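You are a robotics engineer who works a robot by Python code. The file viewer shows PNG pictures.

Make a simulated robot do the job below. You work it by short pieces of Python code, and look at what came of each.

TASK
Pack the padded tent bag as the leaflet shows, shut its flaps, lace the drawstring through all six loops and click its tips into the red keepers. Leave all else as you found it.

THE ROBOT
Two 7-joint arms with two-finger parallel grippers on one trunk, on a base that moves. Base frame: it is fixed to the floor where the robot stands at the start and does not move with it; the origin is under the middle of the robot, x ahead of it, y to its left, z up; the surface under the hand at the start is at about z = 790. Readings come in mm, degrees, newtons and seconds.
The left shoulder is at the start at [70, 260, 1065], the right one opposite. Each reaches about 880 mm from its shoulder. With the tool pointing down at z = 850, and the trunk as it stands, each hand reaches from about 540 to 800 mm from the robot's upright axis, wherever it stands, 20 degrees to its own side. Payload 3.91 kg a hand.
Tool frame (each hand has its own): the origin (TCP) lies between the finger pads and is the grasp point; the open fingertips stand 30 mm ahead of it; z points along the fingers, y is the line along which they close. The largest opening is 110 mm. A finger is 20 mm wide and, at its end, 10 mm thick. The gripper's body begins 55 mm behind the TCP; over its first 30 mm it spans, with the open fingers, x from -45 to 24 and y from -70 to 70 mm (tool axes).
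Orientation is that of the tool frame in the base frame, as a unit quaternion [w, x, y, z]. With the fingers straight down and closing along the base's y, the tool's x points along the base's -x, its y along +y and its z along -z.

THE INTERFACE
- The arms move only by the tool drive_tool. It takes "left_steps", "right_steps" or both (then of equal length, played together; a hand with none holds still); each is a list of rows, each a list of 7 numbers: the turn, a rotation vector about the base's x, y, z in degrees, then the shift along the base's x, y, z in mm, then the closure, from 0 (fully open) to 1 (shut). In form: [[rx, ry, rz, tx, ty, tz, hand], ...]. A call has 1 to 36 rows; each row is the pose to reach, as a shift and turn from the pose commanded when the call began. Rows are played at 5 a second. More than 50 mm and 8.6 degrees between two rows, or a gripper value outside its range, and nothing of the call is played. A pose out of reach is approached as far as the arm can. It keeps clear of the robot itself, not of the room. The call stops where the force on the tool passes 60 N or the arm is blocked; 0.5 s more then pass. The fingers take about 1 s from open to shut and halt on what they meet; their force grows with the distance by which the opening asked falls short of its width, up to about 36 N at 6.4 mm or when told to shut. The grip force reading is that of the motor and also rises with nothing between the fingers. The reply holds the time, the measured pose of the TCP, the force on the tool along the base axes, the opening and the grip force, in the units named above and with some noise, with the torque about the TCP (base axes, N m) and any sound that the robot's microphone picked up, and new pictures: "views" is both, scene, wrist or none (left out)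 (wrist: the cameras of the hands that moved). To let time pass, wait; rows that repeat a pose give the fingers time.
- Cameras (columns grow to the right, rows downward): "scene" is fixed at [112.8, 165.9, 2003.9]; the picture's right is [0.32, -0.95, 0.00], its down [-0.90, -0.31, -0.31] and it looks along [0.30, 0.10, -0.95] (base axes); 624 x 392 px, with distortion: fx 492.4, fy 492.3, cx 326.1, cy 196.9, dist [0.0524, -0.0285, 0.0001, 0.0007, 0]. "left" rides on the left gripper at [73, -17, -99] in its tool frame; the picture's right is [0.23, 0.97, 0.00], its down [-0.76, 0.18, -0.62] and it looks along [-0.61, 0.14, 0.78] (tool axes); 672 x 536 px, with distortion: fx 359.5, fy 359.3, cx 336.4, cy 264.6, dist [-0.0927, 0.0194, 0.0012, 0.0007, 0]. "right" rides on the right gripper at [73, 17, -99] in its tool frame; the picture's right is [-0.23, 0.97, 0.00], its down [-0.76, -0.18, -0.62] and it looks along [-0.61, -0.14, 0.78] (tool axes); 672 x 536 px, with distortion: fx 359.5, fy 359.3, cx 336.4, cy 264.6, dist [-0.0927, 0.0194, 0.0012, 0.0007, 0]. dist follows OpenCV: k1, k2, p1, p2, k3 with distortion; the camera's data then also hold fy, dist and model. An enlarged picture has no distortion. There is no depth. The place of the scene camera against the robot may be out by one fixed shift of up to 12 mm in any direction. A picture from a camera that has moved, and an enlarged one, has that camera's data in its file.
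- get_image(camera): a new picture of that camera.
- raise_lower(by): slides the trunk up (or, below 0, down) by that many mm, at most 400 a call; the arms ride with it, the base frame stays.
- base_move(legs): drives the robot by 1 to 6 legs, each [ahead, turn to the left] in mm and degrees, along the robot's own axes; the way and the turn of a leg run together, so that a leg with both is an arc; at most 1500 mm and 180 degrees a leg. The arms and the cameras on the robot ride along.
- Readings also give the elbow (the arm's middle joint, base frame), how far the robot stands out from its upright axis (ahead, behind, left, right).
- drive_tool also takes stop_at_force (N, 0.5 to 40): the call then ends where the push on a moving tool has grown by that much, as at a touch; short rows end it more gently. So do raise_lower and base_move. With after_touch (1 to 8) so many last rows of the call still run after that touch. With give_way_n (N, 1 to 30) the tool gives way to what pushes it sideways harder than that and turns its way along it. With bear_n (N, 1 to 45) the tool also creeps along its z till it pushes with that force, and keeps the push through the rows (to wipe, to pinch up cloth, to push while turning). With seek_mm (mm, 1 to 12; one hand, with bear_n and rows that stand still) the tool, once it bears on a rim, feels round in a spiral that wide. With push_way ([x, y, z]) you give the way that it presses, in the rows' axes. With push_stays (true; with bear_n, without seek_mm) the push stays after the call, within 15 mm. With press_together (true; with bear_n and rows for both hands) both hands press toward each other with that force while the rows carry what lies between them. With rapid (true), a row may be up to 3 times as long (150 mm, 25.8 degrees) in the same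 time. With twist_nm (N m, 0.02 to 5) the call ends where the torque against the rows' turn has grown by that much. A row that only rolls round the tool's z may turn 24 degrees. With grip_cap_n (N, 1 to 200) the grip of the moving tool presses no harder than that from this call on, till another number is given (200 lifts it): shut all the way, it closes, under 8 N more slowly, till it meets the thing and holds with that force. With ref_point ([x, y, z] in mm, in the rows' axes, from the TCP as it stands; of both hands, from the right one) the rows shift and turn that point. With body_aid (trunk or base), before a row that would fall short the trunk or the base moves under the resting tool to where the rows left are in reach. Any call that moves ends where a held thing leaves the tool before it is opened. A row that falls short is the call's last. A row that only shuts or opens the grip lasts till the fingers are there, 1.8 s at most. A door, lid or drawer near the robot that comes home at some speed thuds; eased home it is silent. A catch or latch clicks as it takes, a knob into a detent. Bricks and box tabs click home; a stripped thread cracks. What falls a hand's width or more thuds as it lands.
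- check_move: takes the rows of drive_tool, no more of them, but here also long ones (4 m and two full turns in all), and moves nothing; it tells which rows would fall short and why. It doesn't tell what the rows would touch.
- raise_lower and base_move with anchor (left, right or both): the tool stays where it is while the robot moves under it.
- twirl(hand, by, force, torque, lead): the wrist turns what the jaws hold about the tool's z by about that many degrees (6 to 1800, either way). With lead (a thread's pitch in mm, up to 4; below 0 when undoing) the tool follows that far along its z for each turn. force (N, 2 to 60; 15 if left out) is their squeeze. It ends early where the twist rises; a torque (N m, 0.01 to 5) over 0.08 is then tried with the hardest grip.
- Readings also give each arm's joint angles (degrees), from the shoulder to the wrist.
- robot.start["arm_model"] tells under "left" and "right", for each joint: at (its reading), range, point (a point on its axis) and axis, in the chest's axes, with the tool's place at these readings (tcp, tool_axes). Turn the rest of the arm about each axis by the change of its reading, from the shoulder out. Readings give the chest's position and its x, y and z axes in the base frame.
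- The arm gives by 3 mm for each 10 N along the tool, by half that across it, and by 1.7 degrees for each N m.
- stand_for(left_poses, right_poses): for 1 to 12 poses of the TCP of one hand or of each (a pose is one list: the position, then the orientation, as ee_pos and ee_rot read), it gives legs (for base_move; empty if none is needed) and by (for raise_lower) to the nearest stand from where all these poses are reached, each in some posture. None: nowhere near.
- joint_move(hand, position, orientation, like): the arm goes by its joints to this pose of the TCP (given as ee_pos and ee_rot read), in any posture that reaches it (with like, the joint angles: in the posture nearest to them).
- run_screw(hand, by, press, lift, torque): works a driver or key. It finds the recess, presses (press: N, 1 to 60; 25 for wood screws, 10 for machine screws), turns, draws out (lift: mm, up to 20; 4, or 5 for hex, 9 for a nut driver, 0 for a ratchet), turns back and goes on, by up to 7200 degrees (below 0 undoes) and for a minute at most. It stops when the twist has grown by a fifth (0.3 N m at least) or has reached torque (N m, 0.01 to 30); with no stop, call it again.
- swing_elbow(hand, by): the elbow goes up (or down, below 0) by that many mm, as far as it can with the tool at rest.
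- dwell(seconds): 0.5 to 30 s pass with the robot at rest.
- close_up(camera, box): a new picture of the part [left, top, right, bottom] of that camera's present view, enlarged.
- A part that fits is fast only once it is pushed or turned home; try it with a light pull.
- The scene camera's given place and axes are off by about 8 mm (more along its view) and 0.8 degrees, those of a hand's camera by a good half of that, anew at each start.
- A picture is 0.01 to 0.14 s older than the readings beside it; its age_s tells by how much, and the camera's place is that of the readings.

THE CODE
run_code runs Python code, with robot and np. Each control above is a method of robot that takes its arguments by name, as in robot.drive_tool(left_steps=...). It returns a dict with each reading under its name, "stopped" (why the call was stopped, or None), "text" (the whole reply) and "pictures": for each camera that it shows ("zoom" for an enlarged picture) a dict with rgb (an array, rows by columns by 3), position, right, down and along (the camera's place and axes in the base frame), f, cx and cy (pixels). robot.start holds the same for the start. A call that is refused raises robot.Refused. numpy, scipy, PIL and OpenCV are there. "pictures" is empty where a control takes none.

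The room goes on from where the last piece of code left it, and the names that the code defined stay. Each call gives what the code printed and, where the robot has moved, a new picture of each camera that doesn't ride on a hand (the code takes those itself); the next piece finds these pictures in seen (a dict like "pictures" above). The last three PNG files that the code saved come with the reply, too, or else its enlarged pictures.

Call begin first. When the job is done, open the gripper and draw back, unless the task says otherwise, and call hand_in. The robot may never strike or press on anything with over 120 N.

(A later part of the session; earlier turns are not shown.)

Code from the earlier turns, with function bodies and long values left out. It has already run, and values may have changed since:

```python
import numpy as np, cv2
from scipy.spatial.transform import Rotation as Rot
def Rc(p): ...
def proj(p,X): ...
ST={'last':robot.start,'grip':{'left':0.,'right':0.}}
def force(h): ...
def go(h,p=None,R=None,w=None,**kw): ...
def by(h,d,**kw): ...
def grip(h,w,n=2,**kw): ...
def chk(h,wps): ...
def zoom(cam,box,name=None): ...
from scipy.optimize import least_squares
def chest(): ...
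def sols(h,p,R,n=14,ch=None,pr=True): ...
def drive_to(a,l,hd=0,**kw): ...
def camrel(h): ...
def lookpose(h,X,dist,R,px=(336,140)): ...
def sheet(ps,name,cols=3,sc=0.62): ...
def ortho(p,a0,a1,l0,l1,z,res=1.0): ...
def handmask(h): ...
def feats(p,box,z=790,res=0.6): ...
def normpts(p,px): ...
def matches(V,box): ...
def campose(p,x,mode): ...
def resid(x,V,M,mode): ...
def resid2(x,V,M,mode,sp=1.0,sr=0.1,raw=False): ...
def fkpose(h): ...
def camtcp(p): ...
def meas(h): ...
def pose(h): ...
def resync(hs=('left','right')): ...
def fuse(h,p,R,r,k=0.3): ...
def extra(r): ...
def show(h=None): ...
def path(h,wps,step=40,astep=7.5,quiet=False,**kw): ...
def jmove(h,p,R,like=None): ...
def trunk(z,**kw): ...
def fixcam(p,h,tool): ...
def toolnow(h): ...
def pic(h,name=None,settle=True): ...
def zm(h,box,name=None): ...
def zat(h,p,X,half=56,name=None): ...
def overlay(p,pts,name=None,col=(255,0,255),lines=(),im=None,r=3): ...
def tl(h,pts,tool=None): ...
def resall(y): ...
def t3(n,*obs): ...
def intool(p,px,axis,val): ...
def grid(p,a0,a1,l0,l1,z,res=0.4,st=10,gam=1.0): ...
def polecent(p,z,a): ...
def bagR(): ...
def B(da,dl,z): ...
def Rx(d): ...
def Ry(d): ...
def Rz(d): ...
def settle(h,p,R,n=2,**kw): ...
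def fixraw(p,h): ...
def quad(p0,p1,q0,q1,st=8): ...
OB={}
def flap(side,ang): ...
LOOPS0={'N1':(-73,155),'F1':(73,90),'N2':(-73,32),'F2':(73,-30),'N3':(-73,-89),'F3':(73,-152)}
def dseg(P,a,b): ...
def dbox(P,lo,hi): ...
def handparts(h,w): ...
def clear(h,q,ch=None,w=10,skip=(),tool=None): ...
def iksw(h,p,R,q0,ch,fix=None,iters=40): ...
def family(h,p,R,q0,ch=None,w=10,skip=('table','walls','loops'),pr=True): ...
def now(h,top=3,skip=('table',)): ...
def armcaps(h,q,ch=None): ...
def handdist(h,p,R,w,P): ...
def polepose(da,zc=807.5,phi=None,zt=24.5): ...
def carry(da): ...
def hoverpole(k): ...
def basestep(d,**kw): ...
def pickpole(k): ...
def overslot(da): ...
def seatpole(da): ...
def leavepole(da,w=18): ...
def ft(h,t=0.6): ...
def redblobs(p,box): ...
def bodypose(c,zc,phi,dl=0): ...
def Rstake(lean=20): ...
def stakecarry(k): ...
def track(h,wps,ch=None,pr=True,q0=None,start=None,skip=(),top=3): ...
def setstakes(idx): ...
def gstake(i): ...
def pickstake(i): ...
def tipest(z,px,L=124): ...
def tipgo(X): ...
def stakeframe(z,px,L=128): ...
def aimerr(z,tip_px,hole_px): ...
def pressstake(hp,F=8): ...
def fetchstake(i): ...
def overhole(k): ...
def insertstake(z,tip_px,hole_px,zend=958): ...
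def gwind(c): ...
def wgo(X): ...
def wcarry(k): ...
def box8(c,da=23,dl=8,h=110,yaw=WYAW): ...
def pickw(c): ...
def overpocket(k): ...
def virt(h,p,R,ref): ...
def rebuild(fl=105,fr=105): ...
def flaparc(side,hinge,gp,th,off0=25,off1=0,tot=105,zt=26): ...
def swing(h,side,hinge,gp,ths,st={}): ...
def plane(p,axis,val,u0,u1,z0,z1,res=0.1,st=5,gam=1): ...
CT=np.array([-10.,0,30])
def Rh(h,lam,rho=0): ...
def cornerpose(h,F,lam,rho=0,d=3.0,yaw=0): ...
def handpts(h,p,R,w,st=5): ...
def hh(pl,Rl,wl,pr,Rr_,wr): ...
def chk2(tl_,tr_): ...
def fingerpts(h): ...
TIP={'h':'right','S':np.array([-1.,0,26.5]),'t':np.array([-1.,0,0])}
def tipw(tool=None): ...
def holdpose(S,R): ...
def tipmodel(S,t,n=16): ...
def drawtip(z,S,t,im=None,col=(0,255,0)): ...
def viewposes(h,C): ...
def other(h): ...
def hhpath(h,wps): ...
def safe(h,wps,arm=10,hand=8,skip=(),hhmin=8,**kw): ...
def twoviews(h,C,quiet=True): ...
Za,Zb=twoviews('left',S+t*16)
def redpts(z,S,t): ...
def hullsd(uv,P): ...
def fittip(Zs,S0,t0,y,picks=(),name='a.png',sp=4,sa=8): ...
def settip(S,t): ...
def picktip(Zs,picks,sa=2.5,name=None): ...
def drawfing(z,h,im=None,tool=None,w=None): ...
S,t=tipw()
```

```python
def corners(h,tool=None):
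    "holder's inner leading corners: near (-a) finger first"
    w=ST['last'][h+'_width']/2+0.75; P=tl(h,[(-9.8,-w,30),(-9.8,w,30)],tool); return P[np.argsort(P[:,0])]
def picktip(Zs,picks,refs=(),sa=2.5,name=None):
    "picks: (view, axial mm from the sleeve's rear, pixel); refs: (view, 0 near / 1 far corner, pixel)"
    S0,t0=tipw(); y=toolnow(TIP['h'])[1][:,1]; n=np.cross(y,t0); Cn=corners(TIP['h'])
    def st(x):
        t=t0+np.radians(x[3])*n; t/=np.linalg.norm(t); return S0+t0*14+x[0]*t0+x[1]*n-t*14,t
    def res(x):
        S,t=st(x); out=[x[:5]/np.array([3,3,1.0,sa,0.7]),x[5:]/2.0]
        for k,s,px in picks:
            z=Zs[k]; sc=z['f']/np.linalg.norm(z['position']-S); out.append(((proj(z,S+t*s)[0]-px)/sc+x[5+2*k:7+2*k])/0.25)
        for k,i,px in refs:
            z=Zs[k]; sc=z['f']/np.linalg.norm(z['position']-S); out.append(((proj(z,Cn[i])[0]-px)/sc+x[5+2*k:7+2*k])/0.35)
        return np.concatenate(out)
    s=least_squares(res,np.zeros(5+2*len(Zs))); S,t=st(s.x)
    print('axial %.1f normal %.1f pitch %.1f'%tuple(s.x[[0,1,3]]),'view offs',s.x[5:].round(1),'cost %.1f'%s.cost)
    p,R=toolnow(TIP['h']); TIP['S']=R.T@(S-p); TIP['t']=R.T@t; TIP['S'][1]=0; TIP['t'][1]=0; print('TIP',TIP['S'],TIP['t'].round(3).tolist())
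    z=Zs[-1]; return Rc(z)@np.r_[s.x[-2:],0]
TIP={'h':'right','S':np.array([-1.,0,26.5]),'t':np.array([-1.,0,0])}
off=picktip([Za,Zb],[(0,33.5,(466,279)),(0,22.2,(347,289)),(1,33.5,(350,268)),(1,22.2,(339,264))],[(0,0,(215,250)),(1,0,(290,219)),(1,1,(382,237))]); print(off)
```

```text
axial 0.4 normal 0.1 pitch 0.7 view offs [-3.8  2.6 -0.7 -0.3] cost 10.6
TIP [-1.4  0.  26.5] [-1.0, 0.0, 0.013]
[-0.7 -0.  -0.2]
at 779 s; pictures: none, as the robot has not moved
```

```python
def takepose(h,s,lam=25,e=3.0,off=np.zeros(3),R=None):
    S,t=tipw(); R=Rh(h,lam) if R is None else R
    return S+t*s+off-R@np.array([-10,0,30-e]),R
def take(h,s,lam=25,e=3.0,off=np.zeros(3),w=24,R=None,back=None):
    sg=1 if h=='left' else -1; p,R=takepose(h,s,lam,e,off,R)
    back=np.array([0,sg*9.,12]) if back is None else back
    safe(h,[(p+back,R,w)],hhmin=4,hand=3,quiet=True)
    r=go(h,p,R,step=3,stop_at_force=3,quiet=True); assert not r['stopped'],'touched'
    return p,R
def closeon(h,release=True,wopen=24):
    g=TIP['h']; S,t=tipw(pose(g)); r=grip(h,0,n=5); print('other F',force(g),'w',r[g+'_width'])
    assert 5.3<r[h+'_width']<8.2,'bad grip'
    p,R=pose(h); St=R.T@(S+TIP.get('off',0)-p); tt=R.T@t; St[1]=0; tt[1]=0; TIP.update(h=h,S=St,t=tt/np.linalg.norm(tt),off=0)
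    if release: r=grip(g,wopen,n=4); print('holder w',r[h+'_width'],'TIP',TIP['S'],TIP['t'].round(2).tolist())
take('left',13.6,e=2.5,off=np.array([-0.5,0,0]))
S,t=tipw(); p=pic('left'); z=zat('left',p,S+t*14,half=56); sheet([drawfing(z,'right',drawtip(z,S,t,cv2.convertScaleAbs(z['rgb'],alpha=1.5)))],'a.png',cols=1,sc=1); show('left')
```

```text
hand-hand (16.5, 'tip+')
track left err 0.0 margin 27 [93, 11, -98, 102, -57, 1, 91] arm [(238, 'loops', 'fore2')] hand [(86, 'loops', 'tip-'), (90, 'loops', 'tip+'), (104, 'flapL', 'tip+')]
left p [ 609.6  153.7 1056.5] z [-0.0, -0.42, -0.91] x [0.0, 0.91, -0.42] F [-0.   0.2  0.2] w 24.0 gf 0.0 q [97, 9, -106, 101, -49, 2, 93]
at 783 s; pictures: scene, a.png
```

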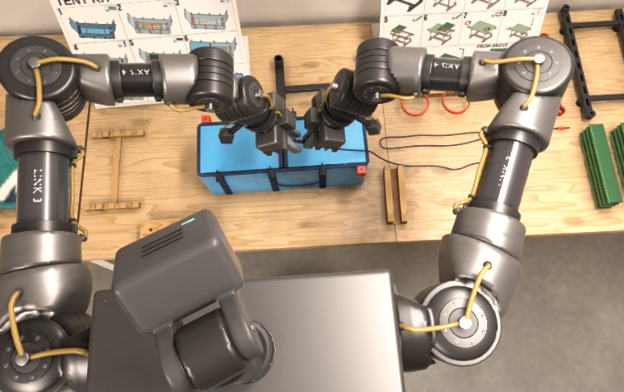

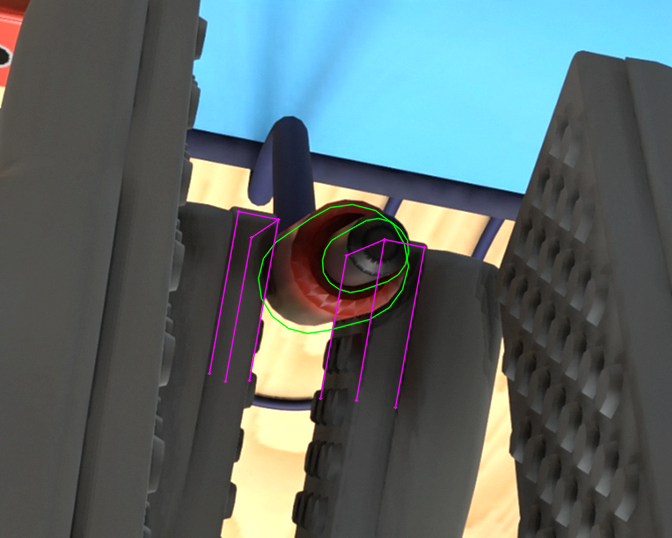

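```python
closeon('left')
by('right',(0,-25,22),step=8,quiet=True)
S,t=tipw()
safe('right',[cornerpose('right',S+[0,-70,30],25)+(40,)],quiet=True)
safe('left',[holdpose((615,190,1020),Rh('left',50))],step=15,astep=5)
S,t=tipw(); print(S,t)
Za,Zb=twoviews('right',S+t*5)
def showviews(Zs,name='a.png',al=None):
    S,t=tipw(); al=al or (1.5 if Zs[0]['hand']=='left' else 1.1)
    sheet([drawfing(z,TIP['h'],drawtip(z,S,t,cv2.convertScaleAbs(z['rgb'],alpha=al))) for z in Zs],name,cols=2,sc=1)
showviews([Za,Zb])
```

```text
left w 6.3 gf 35.9 F [ 1.   0.3 -0.6]
other F [-0.5  0.5 -0.6] w 6.5
right w 24.7 gf 0.0 F [-0.3 -0.4  0.5]
holder w 6.3 TIP [-19.    0.   37.9] [0.65, 0.0, -0.76]
track right err 0.0 margin 24 [95, 43, -98, 116, -60, 8, 75] arm [(263, 'loops', 'fore2')] hand [(93, 'loops', 'tip+'), (100, 'loops', 'tip-'), (115, 'walls', 'tip+')]
track left err 0.0 margin 33 [69, 34, -83, 107, -43, 2, 65] arm [(153, 'loops', 'fore2')] hand [(49, 'loops', 'tip-'), (53, 'loops', 'tip+'), (63, 'loops', 'cam')]
left p [ 615.9  230.8 1030. ] z [0.0, -0.76, -0.65] x [0.0, 0.65, -0.76] F [ 0.3 -0.2  1.1] w 6.3 gf 35.9 q [83, 33, -105, 108, -26, 4, 71]
[ 615.3  189.9 1020. ] [-0.  1. -0.]
track right err 0.0 margin 12 [98, 18, -98, 132, -57, -20, 132] arm [(262, 'loops', 'fore2')] hand [(101, 'loops', 'tip+'), (102, 'loops', 'tip-'), (121, 'walls', 'tip+')]
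track right err 0.0 margin 16 [89, 28, -98, 110, -58, 1, 81] arm [(219, 'loops', 'fore2')] hand [(74, 'loops', 'tip+'), (86, 'walls', 'tip+'), (87, 'flapR', 'tip+')]
at 794 s; pictures: scene, a.png
```

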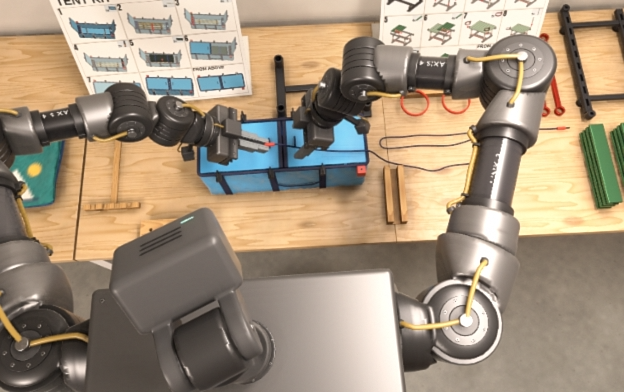

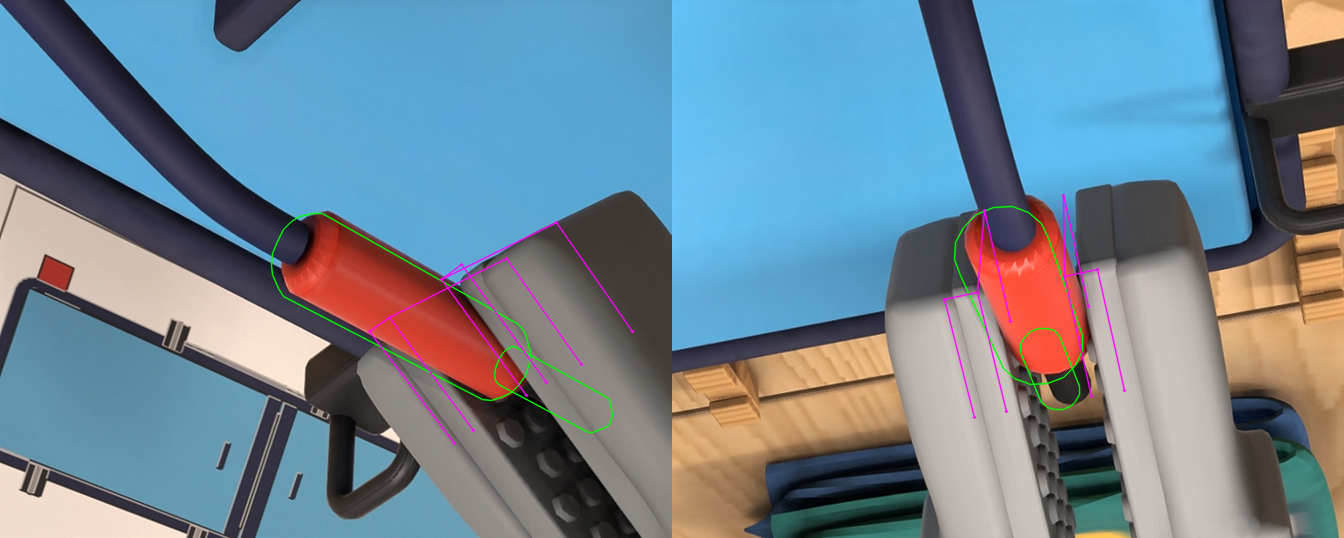

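```python
def pxoff(z,du,dv):
    S,t=tipw(); sc=z['f']/((S+t*10-z['position'])@z['along']); return Rc(z)@np.array([du,dv,0])/sc
off=pxoff(Zb,9,-8); print(off)
take('right',6.6,e=3.3,off=off); TIP['off']=off
S,t=tipw(); p=pic('right'); z=zat('right',p,S+t*8,half=56); sheet([drawfing(z,'left',drawtip(z,S+off,t))],'a.png',cols=1,sc=0.8)
closeon('right')
by('left',(0,30,15),step=8,quiet=True)
S,t=tipw()
Za,Zb=twoviews('left',S+t*16); showviews([Za,Zb],'b.png')
```

```text
[-0.9 -0.1 -0.5]
hand-hand (16.5, 'tip-')
track right err 0.0 margin 26 [90, 22, -98, 107, -58, 0, 84] arm [(219, 'loops', 'fore2')] hand [(76, 'loops', 'tip+'), (83, 'loops', 'tip-'), (87, 'walls', 'tip+')]
right w 6.1 gf 35.8 F [-0.3 -0.6 -0.4]
other F [-1.4 -0.7 -0.3] w 6.3
left w 24.6 gf 0.0 F [ 0.4  0.5 -0.7]
holder w 6.1 TIP [-3.9  0.  23.8] [-0.9, 0.0, 0.43]
hand-hand (18.6, 'tip+')
track left err 0.0 margin 12 [96, 18, -97, 132, -59, -22, 131] arm [(189, 'loops', 'fore2')] hand [(77, 'loops', 'tip-'), (78, 'loops', 'tip+'), (98, 'walls', 'tip-')]
hand-hand (23.8, 'fin+')
track left err 0.0 margin 16 [88, 27, -97, 109, -58, 0, 80] arm [(216, 'loops', 'fore2')] hand [(80, 'loops', 'tip-'), (85, 'loops', 'tip+'), (85, 'walls', 'tip-')]
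at 806 s; pictures: scene, a.png, b.png
```

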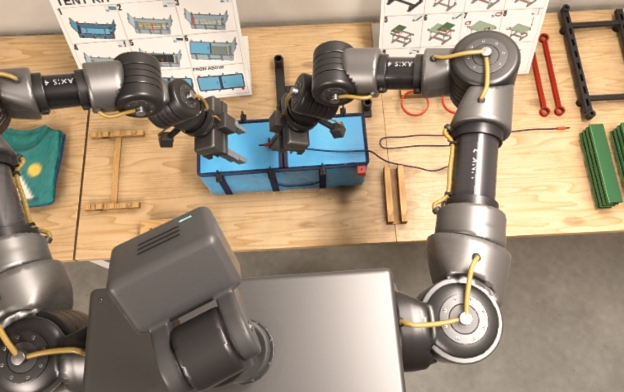

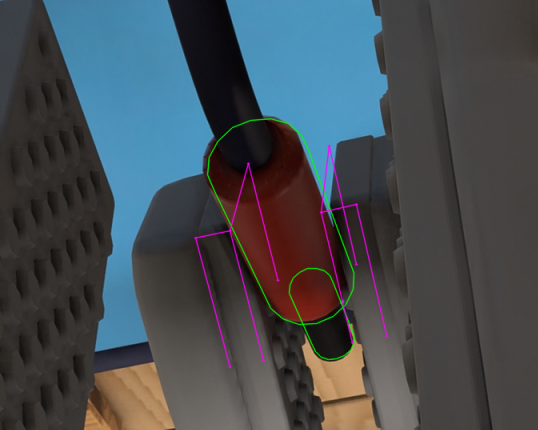

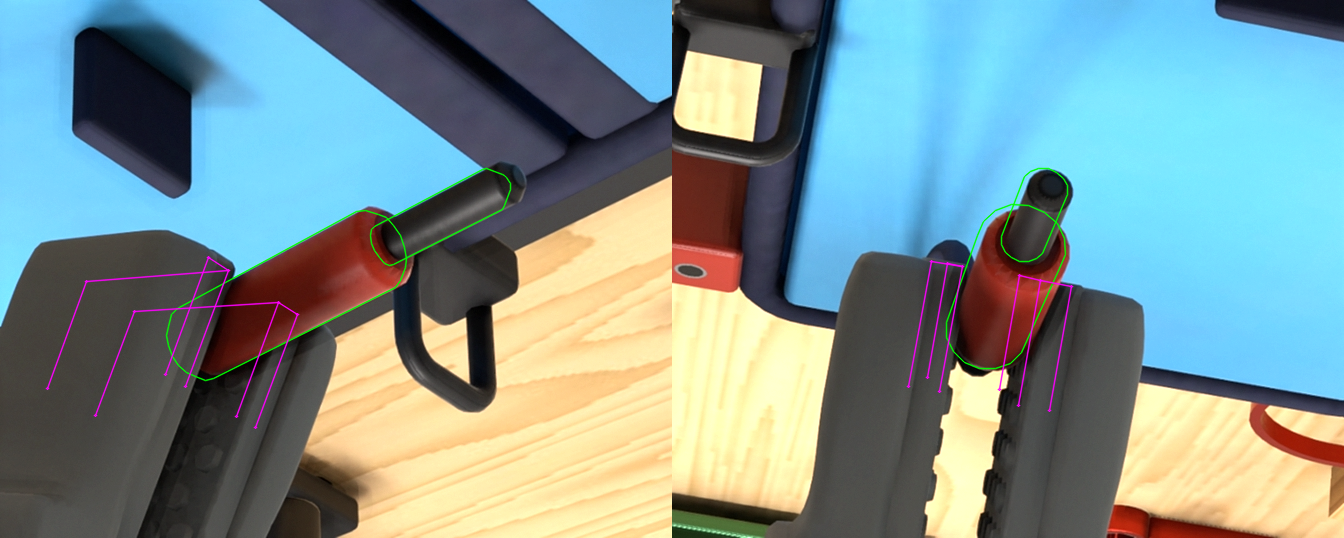

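```python
picktip([Za,Zb],[(0,33.5,(516,180)),(0,22.2,(393,244)),(1,33.5,(379,185)),(1,22.2,(357,243))],[(0,0,(235,270)),(1,0,(292,267)),(1,1,(349,277))])
LP={k:np.array([582.2 if k[0]=='N' else 728.2,B(*LOOPS0[k],0)[1],943.]) for k in LOOPS0}; print(LP)
KP={'K1':np.array([732.5,359,933.]),'K2':np.array([576,0.5,933.])}
def rebuild2():
    OB['loops']=np.vstack([quad(c+[-11.7,0,-9],c+[11.7,0,-9],c+[-11.7,0,12],c+[11.7,0,12],3) for c in LP.values()])
    OB['tabs']=np.vstack([quad(B(-11,dl,932),B(11,dl,932),B(-11,dl,950),B(11,dl,950),3) for dl in (29,-30)])
    OB['keepers']=np.vstack([quad(c+[-9,-9,0],c+[9,-9,0],c+[-9,9,0],c+[9,9,0],3) for c in KP.values()])
    OB['top']=quad(B(-70,-200,932),B(70,-200,932),B(-70,200,932),B(70,200,932),4)
    for k in ('flapL','flapR','stakes','roll'): OB.pop(k,None)
rebuild2()
def loopline(c):
    P=[(-9.85,-8.5)]+[(-9.85+5-5*np.cos(a),5.35+5*np.sin(a)) for a in np.linspace(0,np.pi/2,5)]
    P=P+[(-x,z) for x,z in P[::-1]]; return np.array([c+[x,0,z] for x,z in P])
def drawloop(z,c,im):
    P=loopline(c); uv=proj(z,P); r=1.85*z['f']/((c-z['position'])@z['along'])
    m=np.zeros(im.shape[:2],np.uint8); cv2.polylines(m,[np.round(uv).astype(np.int32)],False,1,int(round(2*r)))
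    cs,_=cv2.findContours(m,cv2.RETR_LIST,cv2.CHAIN_APPROX_NONE); cv2.drawContours(im,cs,-1,(255,255,0),1); return im
def showviews(Zs,name='a.png',al=None,loop=None):
    S,t=tipw(); al=al or (1.5 if Zs[0]['hand']=='left' else 1.1); ims=[]
    for z in Zs:
        im=drawfing(z,TIP['h'],drawtip(z,S,t,cv2.convertScaleAbs(z['rgb'],alpha=al)))
        ims.append(drawloop(z,LP[loop],im) if loop else im)
    sheet(ims,name,cols=2,sc=1)
def levelR(h,sg):
    "holder orientation that sets the tip along sg*l, closing axis along a"
    R=Rh(h,25); t=R@TIP['t']; return Rot.align_vectors([[0,sg,0.]],[t])[0].as_matrix()@R
def pinpose(P,sg):
    h=TIP['h']; R=levelR(h,sg); return holdpose(np.array(P,float)-np.array([0,sg*33.5,0]),R)
ZTH=1.5
safe('left',[cornerpose('left',(600,300,1010),25)+(24,)],quiet=True)
c=LP['N2']
safe('right',[pinpose(c+[0,-15,45],1),pinpose(c+[0,-15,10],1),pinpose(c+[0,-7,ZTH],1)],hand=1,step=15)
Za,Zb=twoviews('left',c+[0,-8,3]); showviews([Za,Zb],loop='N2')
```

```text
axial 0.7 normal -0.6 pitch 0.9 view offs [ 0.4 -0.2  0.   0.1] cost 20.7
TIP [-4.8  0.  23.3] [-0.896, 0.0, 0.445]
{'N1': array([582.2, 334.3, 943. ]), 'F1': array([728.2, 269.3, 943. ]), 'N2': array([582.2, 211.3, 943. ]), 'F2': array([728.2, 149.3, 943. ]), 'N3': array([582.2,  90.3, 943. ]), 'F3': array([728.2,  27.3, 943. ])}
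track left err 0.0 margin 26 [86, 35, -97, 114, -58, -1, 77] arm [(206, 'loops', 'fore2')] hand [(46, 'loops', 'tip-'), (50, 'loops', 'tip+'), (66, 'loops', 'fin-')]
track right err 0.0 margin 27 [73, 25, -95, 106, -56, -12, 74] arm [(129, 'loops', 'fore2')] hand [(0, 'top', 'tip-'), (1, 'walls', 'tip-'), (2, 'top', 'tip+')]
Traceback (most recent call last):
  File "code153", line 33, in <module>
    safe('right',[pinpose(c+[0,-15,45],1),pinpose(c+[0,-15,10],1),pinpose(c+[0,-7,ZTH],1)],hand=1,step=15)
    ~~~~^^^^^^^^^^^^^^^^^^^^^^^^^^^^^^^^^^^^^^^^^^^^^^^^^^^^^^^^^^^^^^^^^^^^^^^^^^^^^^^^^^^^^^^^^^^^^^^^^^
  File "code145", line 18, in safe
    return _safe(h,wps,arm,hand,skip,**kw)
  File "code75", line 13, in safe
    t=track(h,wps,skip=skip); assert t['err']<3 and t['arm']>=arm and t['hand']>=hand,'not clear'
                                     ^^^^^^^^^^^^^^^^^^^^^^^^^^^^^^^^^^^^^^^^^^^^^^^^
AssertionError: not clear
at 808 s; pictures: scene
```

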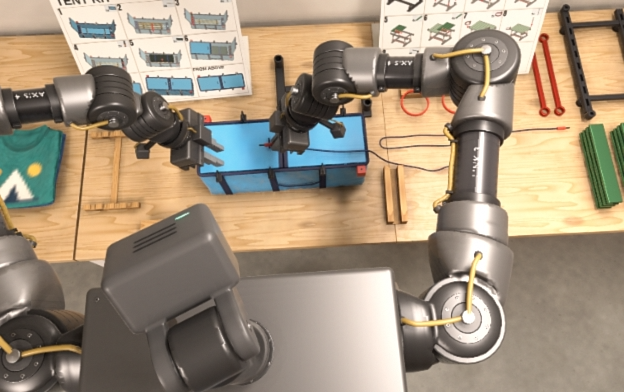

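```python
OB['top']=quad(B(-70,-200,933.5),B(70,-200,933.5),B(-70,200,933.5),B(70,200,933.5),3)
def tdir(sg,pitch): return np.array([0,sg*np.cos(np.radians(pitch)),-np.sin(np.radians(pitch))])
def axispose(P,s,t):
    "holder pose that puts the tip's axial station s at P with direction t"
    h=TIP['h']; R=Rh(h,25); R=Rot.align_vectors([t],[R@TIP['t']])[0].as_matrix()@R
    return holdpose(np.array(P,float)-t*s,R)
def lowcorner(h,pR): return min((pR[0]+pR[1]@np.array([x,y,30]))[2] for x in (-10,10) for y in (-4,4))
ZTH=2.7; td=tdir(1,4); P=c+[0,0,ZTH]
print(lowcorner('right',axispose(P,11,td)))
safe('right',[axispose(P+[0,0,45],48,td),axispose(P+[0,0,10],48,td),axispose(P,41,td)],hand=1,step=15)
Za,Zb=twoviews('left',c+[0,-8,3]); showviews([Za,Zb],loop='N2')
```

```text
934.624350477176
track right err 0.0 margin 26 [77, 22, -98, 106, -58, -12, 79] arm [(139, 'loops', 'fore2')] hand [(3, 'top', 'tip-'), (4, 'top', 'tip+'), (6, 'walls', 'tip-')]
right p [581.1 156.8 967.4] z [0.0, 0.38, -0.92] x [-0.0, -0.92, -0.38] F [ 0.5 -0.3 -0.1] w 6.1 gf 36.2 q [82, 21, -106, 107, -51, -10, 81]
track left err 0.0 margin 12 [82, 16, -101, 132, -59, -36, 126] arm [(196, 'loops', 'fore2')] hand [(55, 'loops', 'tip+'), (56, 'loops', 'tip-'), (65, 'top', 'tip+')]
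track left err 0.0 margin 16 [75, 28, -96, 109, -57, -11, 75] arm [(142, 'loops', 'fore2')] hand [(9, 'top', 'tip+'), (24, 'loops', 'tip+'), (24, 'walls', 'tip+')]
at 814 s; pictures: scene, a.png
```

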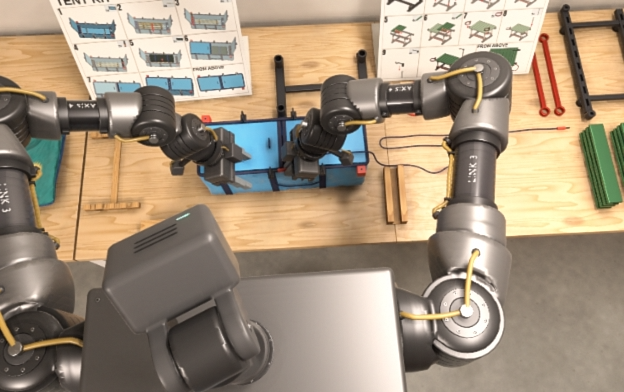

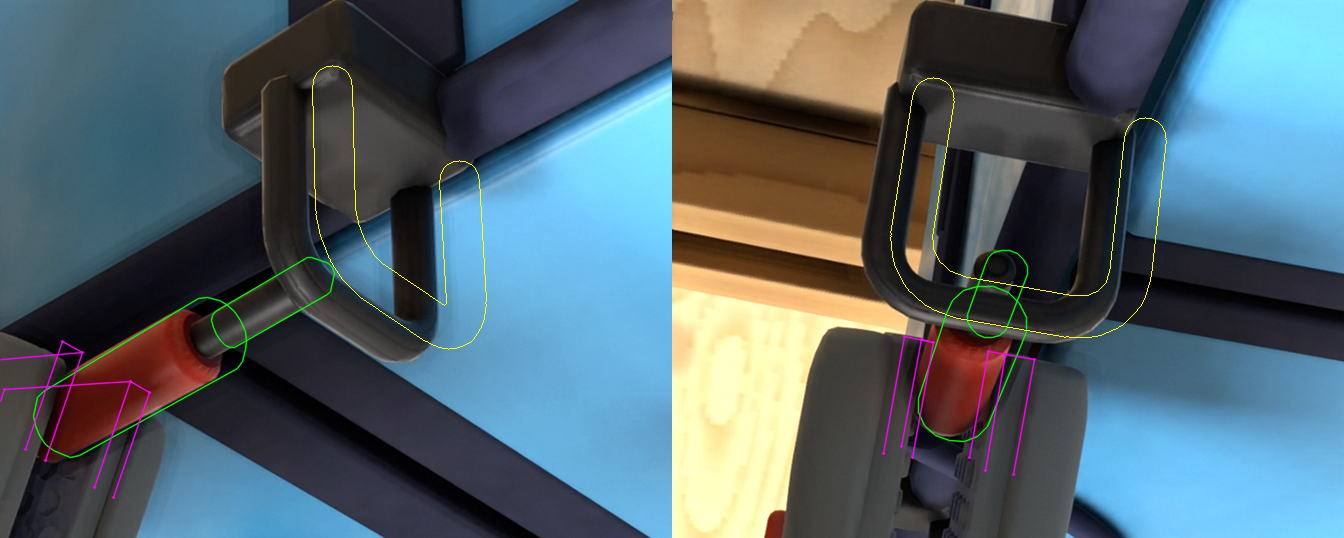

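```python
def rel3d(Zs,ds,X):
    A=[];b=[]
    for z,d in zip(Zs,ds):
        J=np.array([proj(z,X+e)[0]-proj(z,X)[0] for e in np.eye(3)]).T; A.append(J); b+=list(d)
    A=np.vstack(A); x=np.linalg.lstsq(A,np.array(b,float),rcond=None)[0]; print('rel',x,'resid px',A@x-b); return x
LP['N2']=LP['N2']+rel3d([Za,Zb],[(-27,-2),(-24,2)],LP['N2'])
def sgap(h):
    "axial station of the holder's leading corner"
    return float((CT-TIP['S'])@TIP['t'])
def thread(k,sg,pitch,zth,gap=1.3):
    h=TIP['h']; td=tdir(sg,pitch); P=LP[k]+[0,0,zth]; s=sgap(h)+1.85+gap
    print('station in the loop %.1f, low corner %.1f'%(s,lowcorner(h,axispose(P,s,td))))
    r=go(h,*axispose(P,38,td),quiet=True,stop_at_force=3); assert not r['stopped']
    r=go(h,*axispose(P,s,td),step=3,stop_at_force=2.5); return s
c=LP['N2']; sl=thread('N2',1,4,2.7)
p=pic('left'); Zb=zat('left',p,c+[0,3,3],half=56); showviews([Zb],loop='N2')
```

```text
rel [-1.9 -1.4 -0.1] resid px [-0.  -0.3  0.1  0.2]
station in the loop 10.7, low corner 934.5
right p [581.3 185.5 966.8] z [-0.0, 0.38, -0.92] x [-0.0, -0.92, -0.38] F [ 0.4  1.  -0.2] w 6.1 gf 36.1 q [82, 17, -106, 105, -51, -10, 83]
at 818 s; pictures: scene, a.png
```

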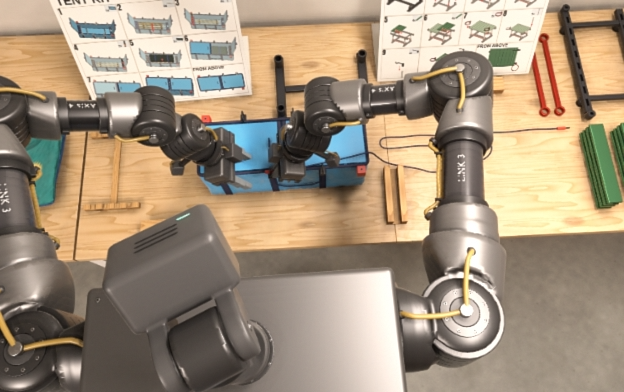

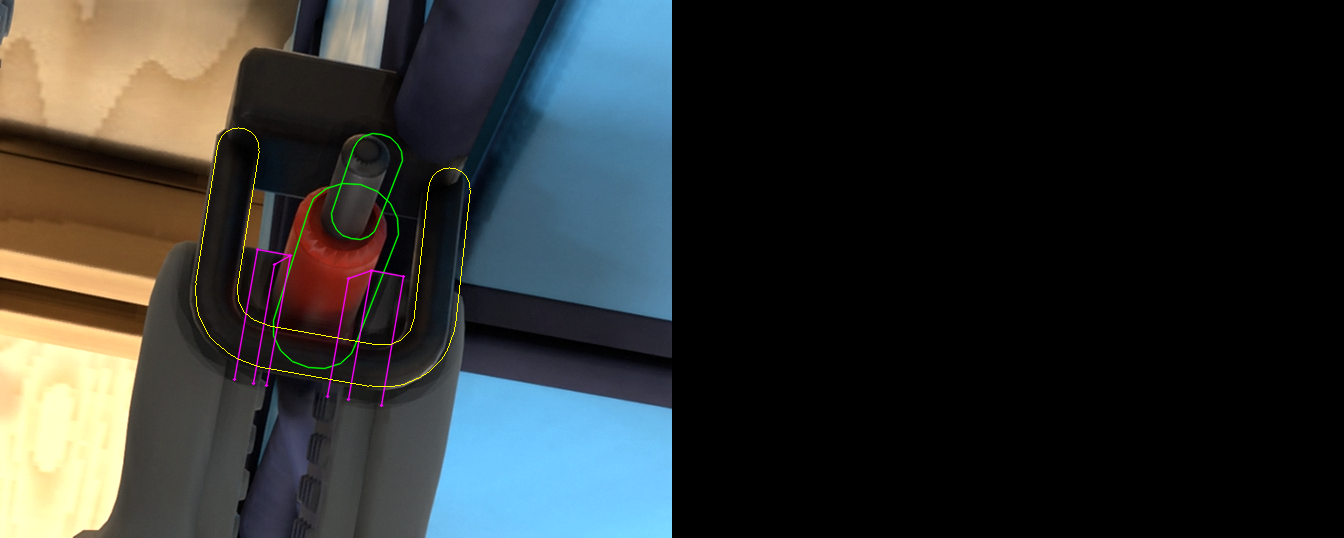

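```python
off=pxoff(Zb,-12,1); print(off)
p,R=takepose('left',14.25,28,1.0,off); print(lowcorner('left',(p,R)))
safe('left',[(p+[0,14,10],R,18),(p+[0,5,1],R,18)],hand=1,hhmin=4,quiet=True)
r=go('left',p+[0,-3,0.3],R,step=1,stop_at_force=2.5); F,M=ft('left'); print(F,force('right'),'from plan',pose('left')[0]-p,meas('left')[0]-p)
q=pic('left'); Zb=zat('left',q,c+[0,3,3],half=56); showviews([Zb],loop='N2')
```

```text
[-1.  -0.3  0.2]
935.5253084220692
hand-hand (11.7, 'tip-')
track left err 0.0 margin 30 [74, 25, -96, 107, -54, -12, 74] arm [(131, 'loops', 'fore2')] hand [(3, 'top', 'tip+'), (6, 'loops', 'tip+'), (6, 'loops', 'tip-')]
left p [580.3 232.4 966.9] z [-0.0, -0.47, -0.88] x [0.0, 0.88, -0.47] F [-0.3  0.7  0.4] w 17.8 gf 0.1 q [84, 22, -112, 108, -40, -9, 79]
[-0.   2.1 -0.4] [-0.2  0.2 -0.1] from plan [ 0.2 -3.   0.3] [ 1.  -3.1  0.5]
at 822 s; pictures: scene, a.png
```

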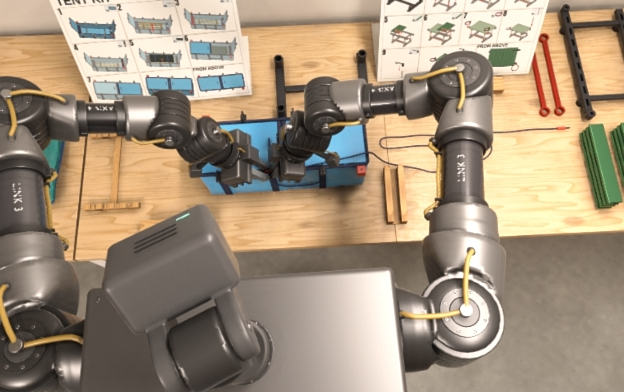

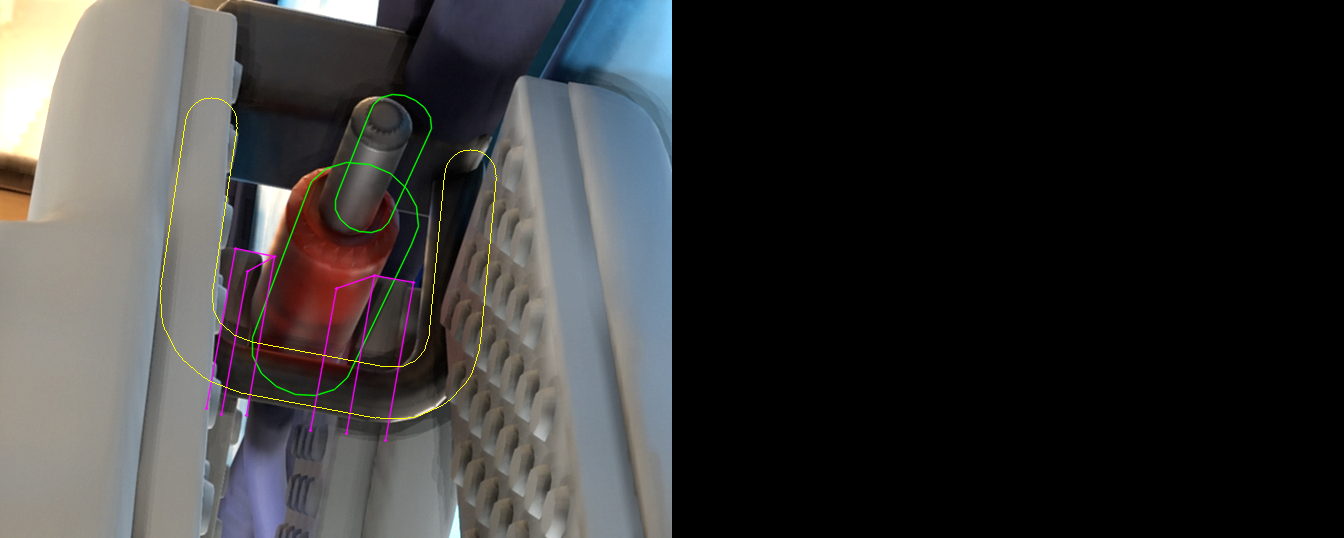

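```python
by('left',(-0.4,1.2,0),quiet=True); print(ft('left')[0])
TIP['off']=np.array([-1.3,-1.4,0.2])
closeon('left',wopen=20)
path('right',[(pose('right')[0]+[0,-6,6],None),(pose('right')[0]+[0,-20,40],None)],step=5,quiet=True)
by('left',(0,30,2),step=4,stop_at_force=3)
q=pic('right'); z=zat('right',q,c+[0,15,3],half=100,name='a.png')
```

```text
[-0.4 -0.1  0.4]
left w 6.4 gf 35.9 F [1.3 0.3 0.2]
other F [-0.9  1.1 -0.7] w 6.1
right w 20.2 gf 0.1 F [ 0.1 -0.5  0.3]
holder w 6.4 TIP [-22.5   0.   34.6] [0.91, 0.0, -0.41]
left p [579.8 263.1 969.3] z [0.0, -0.47, -0.88] x [-0.0, 0.88, -0.47] F [0.1 0.3 0. ] w 6.4 gf 35.9 q [85, 26, -114, 110, -38, -8, 77]
at 831 s; pictures: scene, a.png
```

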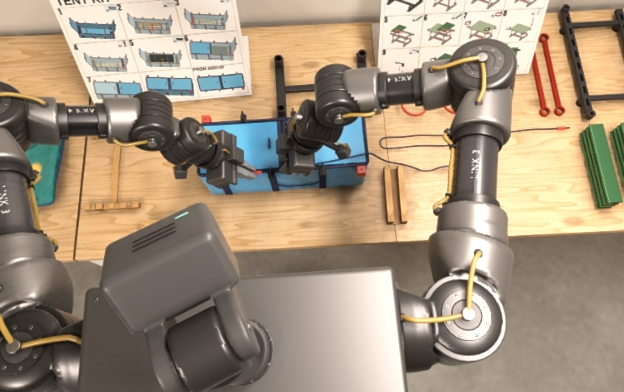

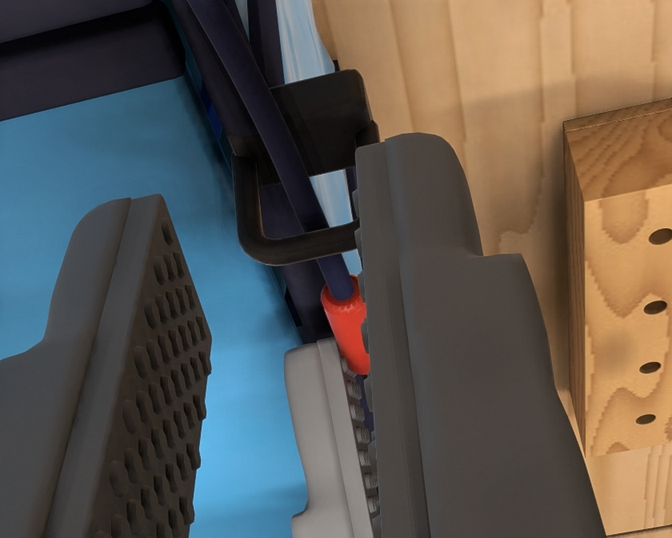

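```python
safe('right',[cornerpose('right',(590,60,1090),25)+(24,)],quiet=True)
Rl=pose('left')[1]
OB['holder']=quad((470,360,824),(470,535,824),(520,360,824),(520,535,824),10)
wp=[((570,330,1000),Rl),((540,520,1050),Rl)]
safe('left',wp,step=10,stop_at_force=3)
zoom('scene',[120,80,624,260],'a.png');
```

```text
track right err 0.0 margin 23 [96, 43, -97, 121, -60, 7, 80] arm [(192, 'loops', 'fore2')] hand [(55, 'tabs', 'tip-'), (56, 'top', 'tip-'), (58, 'top', 'tip+')]
track left err 0.0 margin 22 [80, 69, -90, 121, -62, 10, 52] arm [(146, 'loops', 'fore2')] hand [(15, 'top', 'tip+'), (16, 'top', 'tip-'), (17, 'loops', 'tip+')]
left p [ 538.9  519.5 1050.1] z [0.0, -0.47, -0.88] x [-0.0, 0.88, -0.47] F [-0.7 -0.1  0.1] w 6.4 gf 35.7 q [98, 67, -116, 121, -50, 10, 53]
at 844 s; pictures: scene, a.png
```

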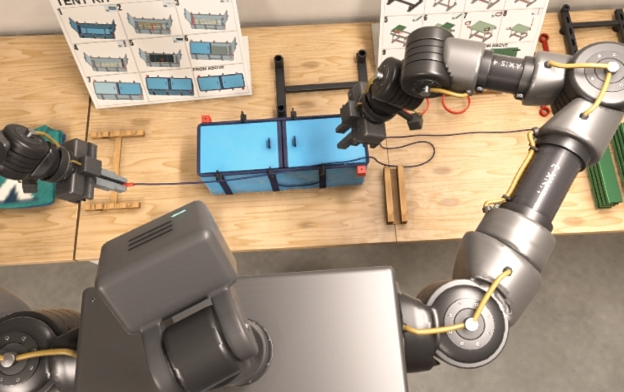

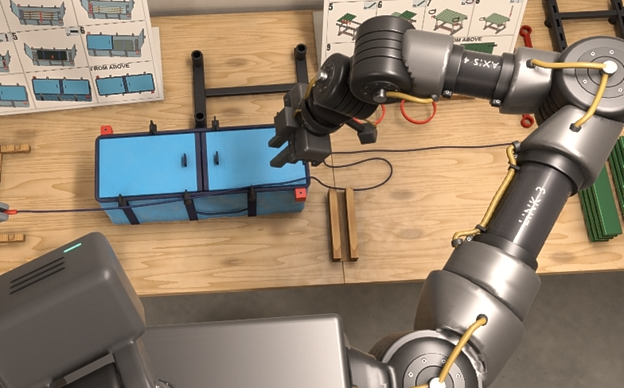

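```python
def outlen(k): return np.linalg.norm(tipw()[0]-LP[k])
wp=[((520,700,1050),Rh('left',35)),((500,868,1050),Rh('left',45))]
track('left',wp); chk('left',wp)
safe('left',wp,step=10,stop_at_force=3); print(outlen('N2'))
zoom('scene',[120,80,624,260],'a.png');
```

```text
track left err 227.2 margin 0 [104, 64, -147, 45, -56, 90, -19] arm [(334, 'top', 'fore2')] hand [(173, 'top', 'tip+'), (175, 'top', 'tip-'), (183, 'walls', 'tip+')]
left hand would fall short: row 2 (row 2: joint 3 at its end (1 is at the shoulder); short by 30.0 mm and 2.0 degrees; another posture of the arm reaches the last pose; with body_aid the robot looks for a place from which the rows are in reach)
track left err 227.2 margin 0 [104, 64, -147, 45, -56, 90, -19] arm [(334, 'top', 'fore2')] hand [(173, 'top', 'tip+'), (175, 'top', 'tip-'), (183, 'walls', 'tip+')]
Traceback (most recent call last):
  File "code159", line 5, in <module>
    safe('left',wp,step=10,stop_at_force=3); print(outlen('N2'))
    ~~~~^^^^^^^^^^^^^^^^^^^^^^^^^^^^^^^^^^^
  File "code145", line 18, in safe
    return _safe(h,wps,arm,hand,skip,**kw)
  File "code75", line 13, in safe
    t=track(h,wps,skip=skip); assert t['err']<3 and t['arm']>=arm and t['hand']>=hand,'not clear'
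                                     ^^^^^^^^^^^^^^^^^^^^^^^^^^^^^^^^^^^^^^^^^^^^^^^^
AssertionError: not clear
at 845 s; pictures: scene
```

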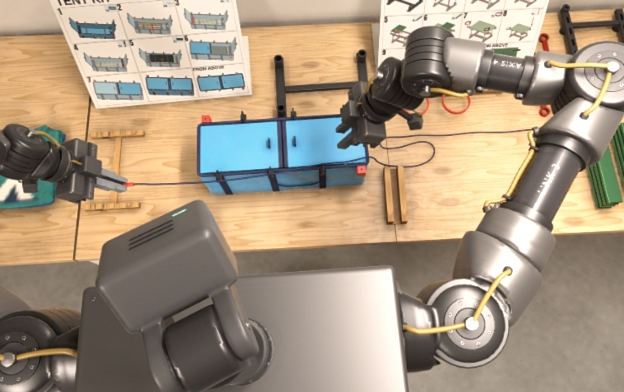

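```python
for e,lam in (((520,850,1040),15),((520,850,1000),20),((540,850,1020),8),((480,840,1000),15)):
    wp=[((530,700,1040),Rh('left',22)),(e,Rh('left',lam))]; track('left',wp); chk('left',wp)
```

```text
track left err 0.0 margin 4 [92, 79, -106, 71, -80, 20, -8] arm [(331, 'top', 'fore2')] hand [(172, 'top', 'tip+'), (175, 'top', 'tip-'), (182, 'walls', 'tip+')]
every row is in reach
track left err 0.0 margin 10 [83, 76, -105, 63, -74, 28, -13] arm [(331, 'top', 'fore2')] hand [(172, 'top', 'tip+'), (175, 'top', 'tip-'), (180, 'table', 'tip+')]
every row is in reach
track left err 0.0 margin 8 [88, 77, -103, 73, -76, 12, -3] arm [(331, 'top', 'fore2')] hand [(172, 'top', 'tip+'), (175, 'top', 'tip-'), (182, 'walls', 'tip+')]
every row is in reach
track left err 0.0 margin 10 [72, 85, -90, 80, -73, 16, -5] arm [(331, 'top', 'fore2')] hand [(172, 'top', 'tip+'), (175, 'top', 'tip-'), (179, 'table', 'tip+')]
every row is in reach
at 845 s; pictures: scene
```

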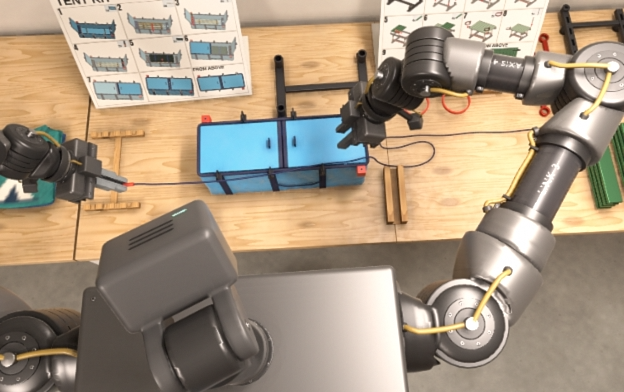

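```python
wp=[((510,700,1030),Rh('left',22)),((470,858,1000),Rh('left',15))]
safe('left',wp,step=10,stop_at_force=3); print(outlen('N2'))
safe('right',[cornerpose('right',(520,-20,1130),25)+(24,)],quiet=True)
zoom('scene',[60,80,624,290],'a.png');
```

```text
track left err 0.0 margin 10 [69, 85, -87, 76, -74, 17, -9] arm [(331, 'top', 'fore2')] hand [(172, 'top', 'tip+'), (175, 'top', 'tip-'), (179, 'table', 'tip+')]
left p [ 469.5  858.5 1000.4] z [0.0, -0.26, -0.97] x [0.0, 0.97, -0.26] F [ 0.3 -0.5 -0.9] w 6.4 gf 36.4 q [94, 85, -116, 77, -70, 20, -8]
628.0652651149832
track right err 0.0 margin 8 [102, 60, -97, 136, -63, 12, 80] arm [(308, 'top', 'fore2')] hand [(146, 'loops', 'tip+'), (146, 'loops', 'tip-'), (152, 'top', 'tip-')]
at 861 s; pictures: scene, a.png
```

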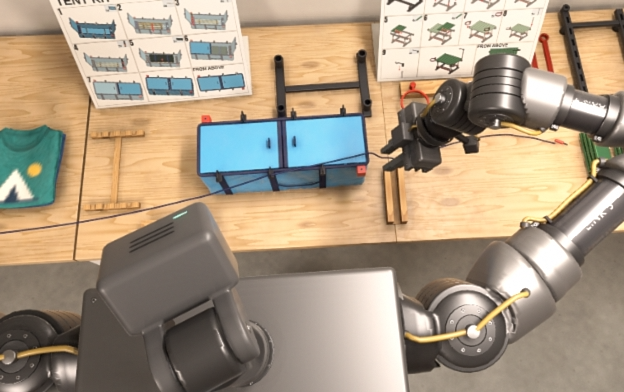

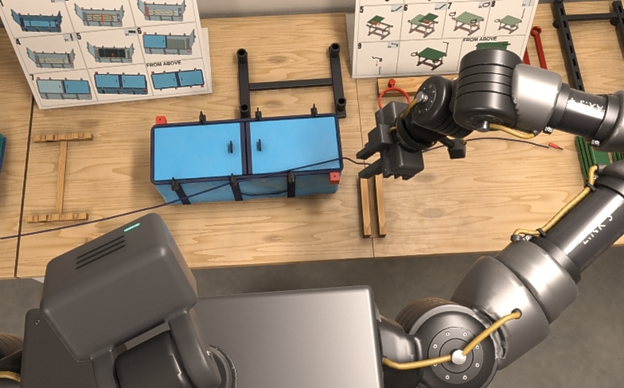

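```python
def levelpose(S,sg=1): return axispose(S,0,tdir(sg,0))
wp=[((490,700,1000),Rh('left',20)),((510,500,1020),Rh('left',24)),levelpose((520,270,1020)),levelpose((620,235,1015))]
safe('left',wp,step=14)
zoom('scene',[60,80,460,290],'a.png');
q=pic('right','b.png')
```

```text
track left err 0.0 margin 13 [85, 26, -97, 106, -58, -2, 77] arm [(208, 'loops', 'fore2')] hand [(68, 'loops', 'tip+'), (72, 'loops', 'tip-'), (72, 'top', 'tip+')]
left p [ 620.7  268.5 1037.7] z [0.0, -0.4, -0.92] x [-0.0, 0.92, -0.4] F [0.  0.9 0.8] w 6.4 gf 36.2 q [85, 26, -97, 106, -59, -2, 78]
at 873 s; pictures: scene, a.png, b.png
```

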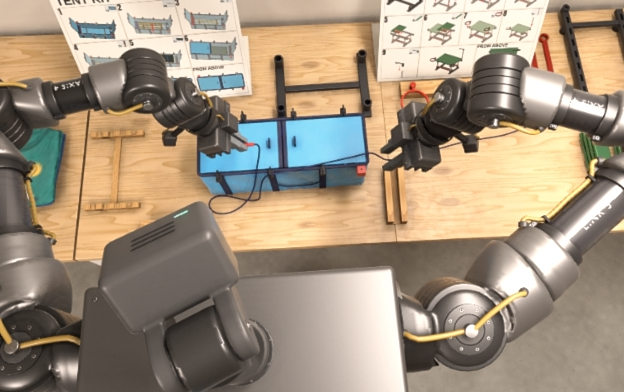

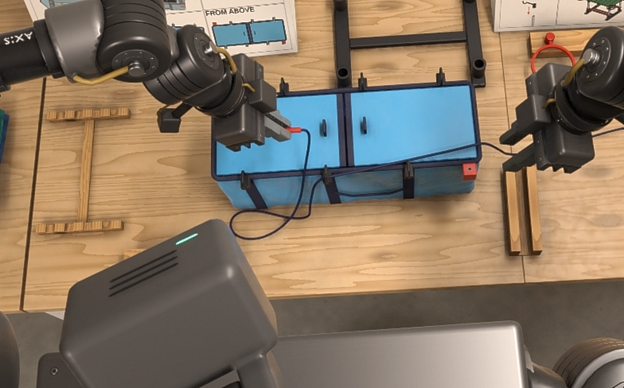

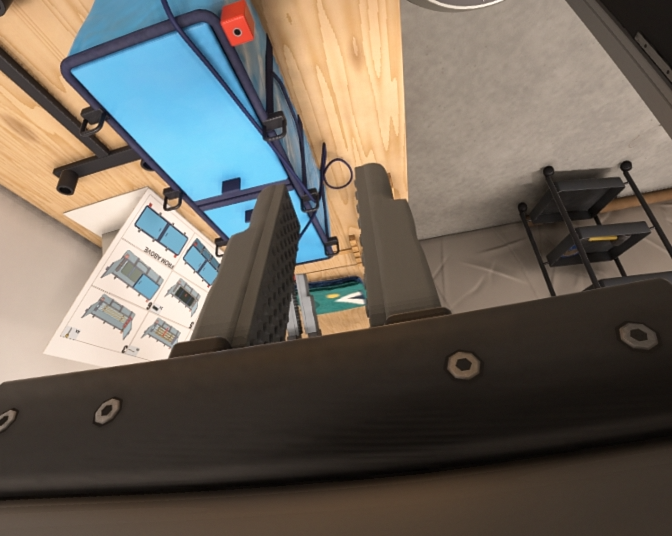

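```python
S,t=tipw()
safe('right',[cornerpose('right',S+[-40,-110,60],25)+(10,)],quiet=True)
Za,Zb=twoviews('right',S+t*5); showviews([Za,Zb])
```

```text
track right err 0.0 margin 9 [93, 33, -98, 120, -59, 1, 87] arm [(269, 'loops', 'fore2')] hand [(110, 'loops', 'tip+'), (110, 'loops', 'tip-'), (130, 'tabs', 'tip-')]
hand-hand (18.3, 'tip-')
track right err 0.0 margin 19 [92, 11, -98, 124, -59, -24, 129] arm [(261, 'loops', 'fore2')] hand [(114, 'loops', 'tip-'), (115, 'loops', 'tip+'), (128, 'tabs', 'tip-')]
hand-hand (23.1, 'fin-')
track right err 0.0 margin 22 [86, 21, -97, 104, -58, -2, 81] arm [(212, 'loops', 'fore2')] hand [(66, 'loops', 'tip+'), (67, 'tabs', 'tip-'), (78, 'top', 'tip+')]
at 880 s; pictures: scene, a.png
```

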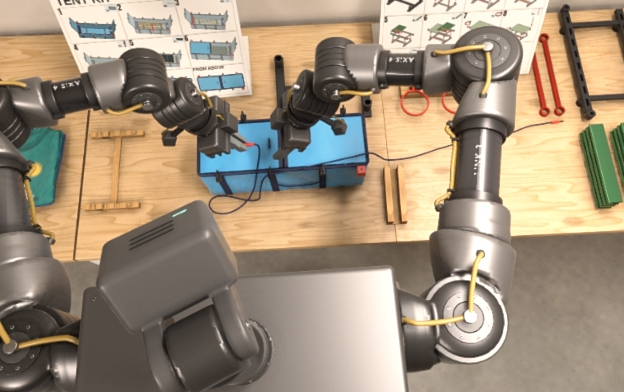

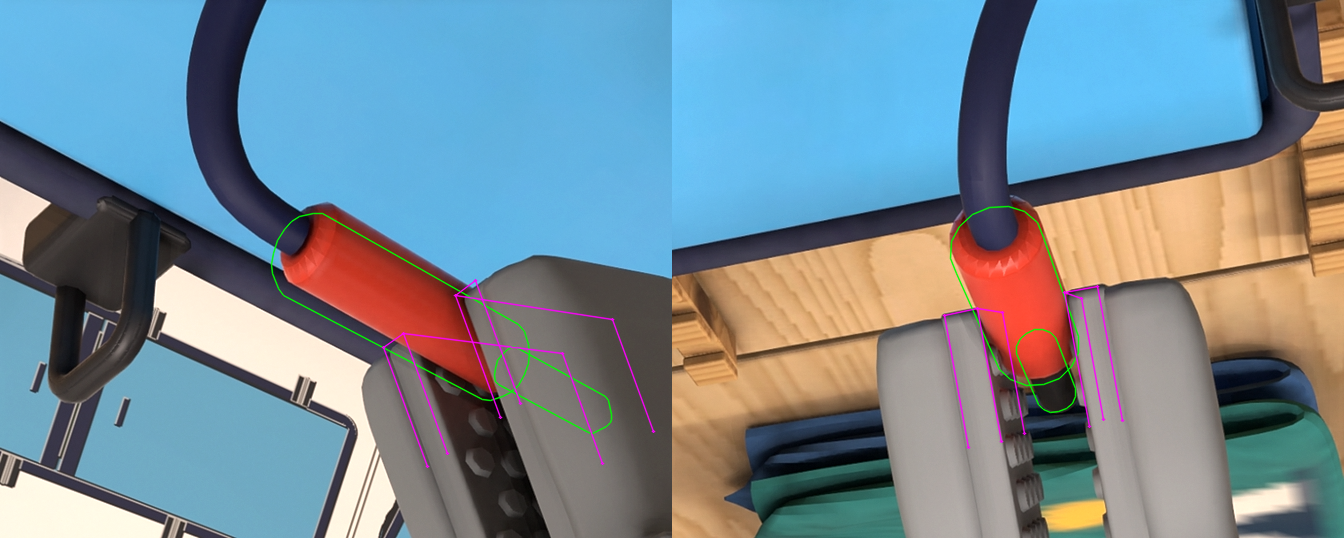

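```python
import inspect
show()
print(TIP)
print(LP,KP)
```

```text
left p [ 620.   269.8 1036.5] z [0.01, -0.4, -0.92] x [-0.0, 0.92, -0.4] F [-0.8 -0.8 -0.5] w 6.4 gf 36.1 q [85, 26, -98, 106, -58, -2, 78]
right p [ 619.3  172.9 1043.5] z [0.0, 0.42, -0.91] x [0.0, -0.91, -0.42] F [-0.3 -0.5  0.4] w 59.7 gf 0.0 q [90, 20, -104, 104, -52, -1, 82]
{'h': 'left', 'S': array([-22.5,   0. ,  34.6]), 't': array([ 0.9,  0. , -0.4]), 'off': 0}
{'N1': array([582.2, 334.3, 943. ]), 'F1': array([728.2, 269.3, 943. ]), 'N2': array([580.3, 209.9, 942.9]), 'F2': array([728.2, 149.3, 943. ]), 'N3': array([582.2,  90.3, 943. ]), 'F3': array([728.2,  27.3, 943. ])} {'K1': array([732.5, 359. , 933. ]), 'K2': array([576. ,   0.5, 933. ])}
at 880 s; pictures: none, as the robot has not moved
```

```python
print(CT, tipw())
showviews([Za,Zb],'a.png')
off=pxoff(Zb,2,-6); print(off)
print(takepose('right',7,25,1.2,off))
```

```text
[-10.   0.  30.] (array([ 620.2,  234.7, 1015. ]), array([-0.,  1.,  0.]))
[-0.3 -0.2 -0.4]
(array([ 620. ,  220.3, 1036.4]), array([[-0. , -1. ,  0. ],
       [-0.9,  0. ,  0.4],
       [-0.4,  0. , -0.9]]))
at 880 s; pictures: a.png
```

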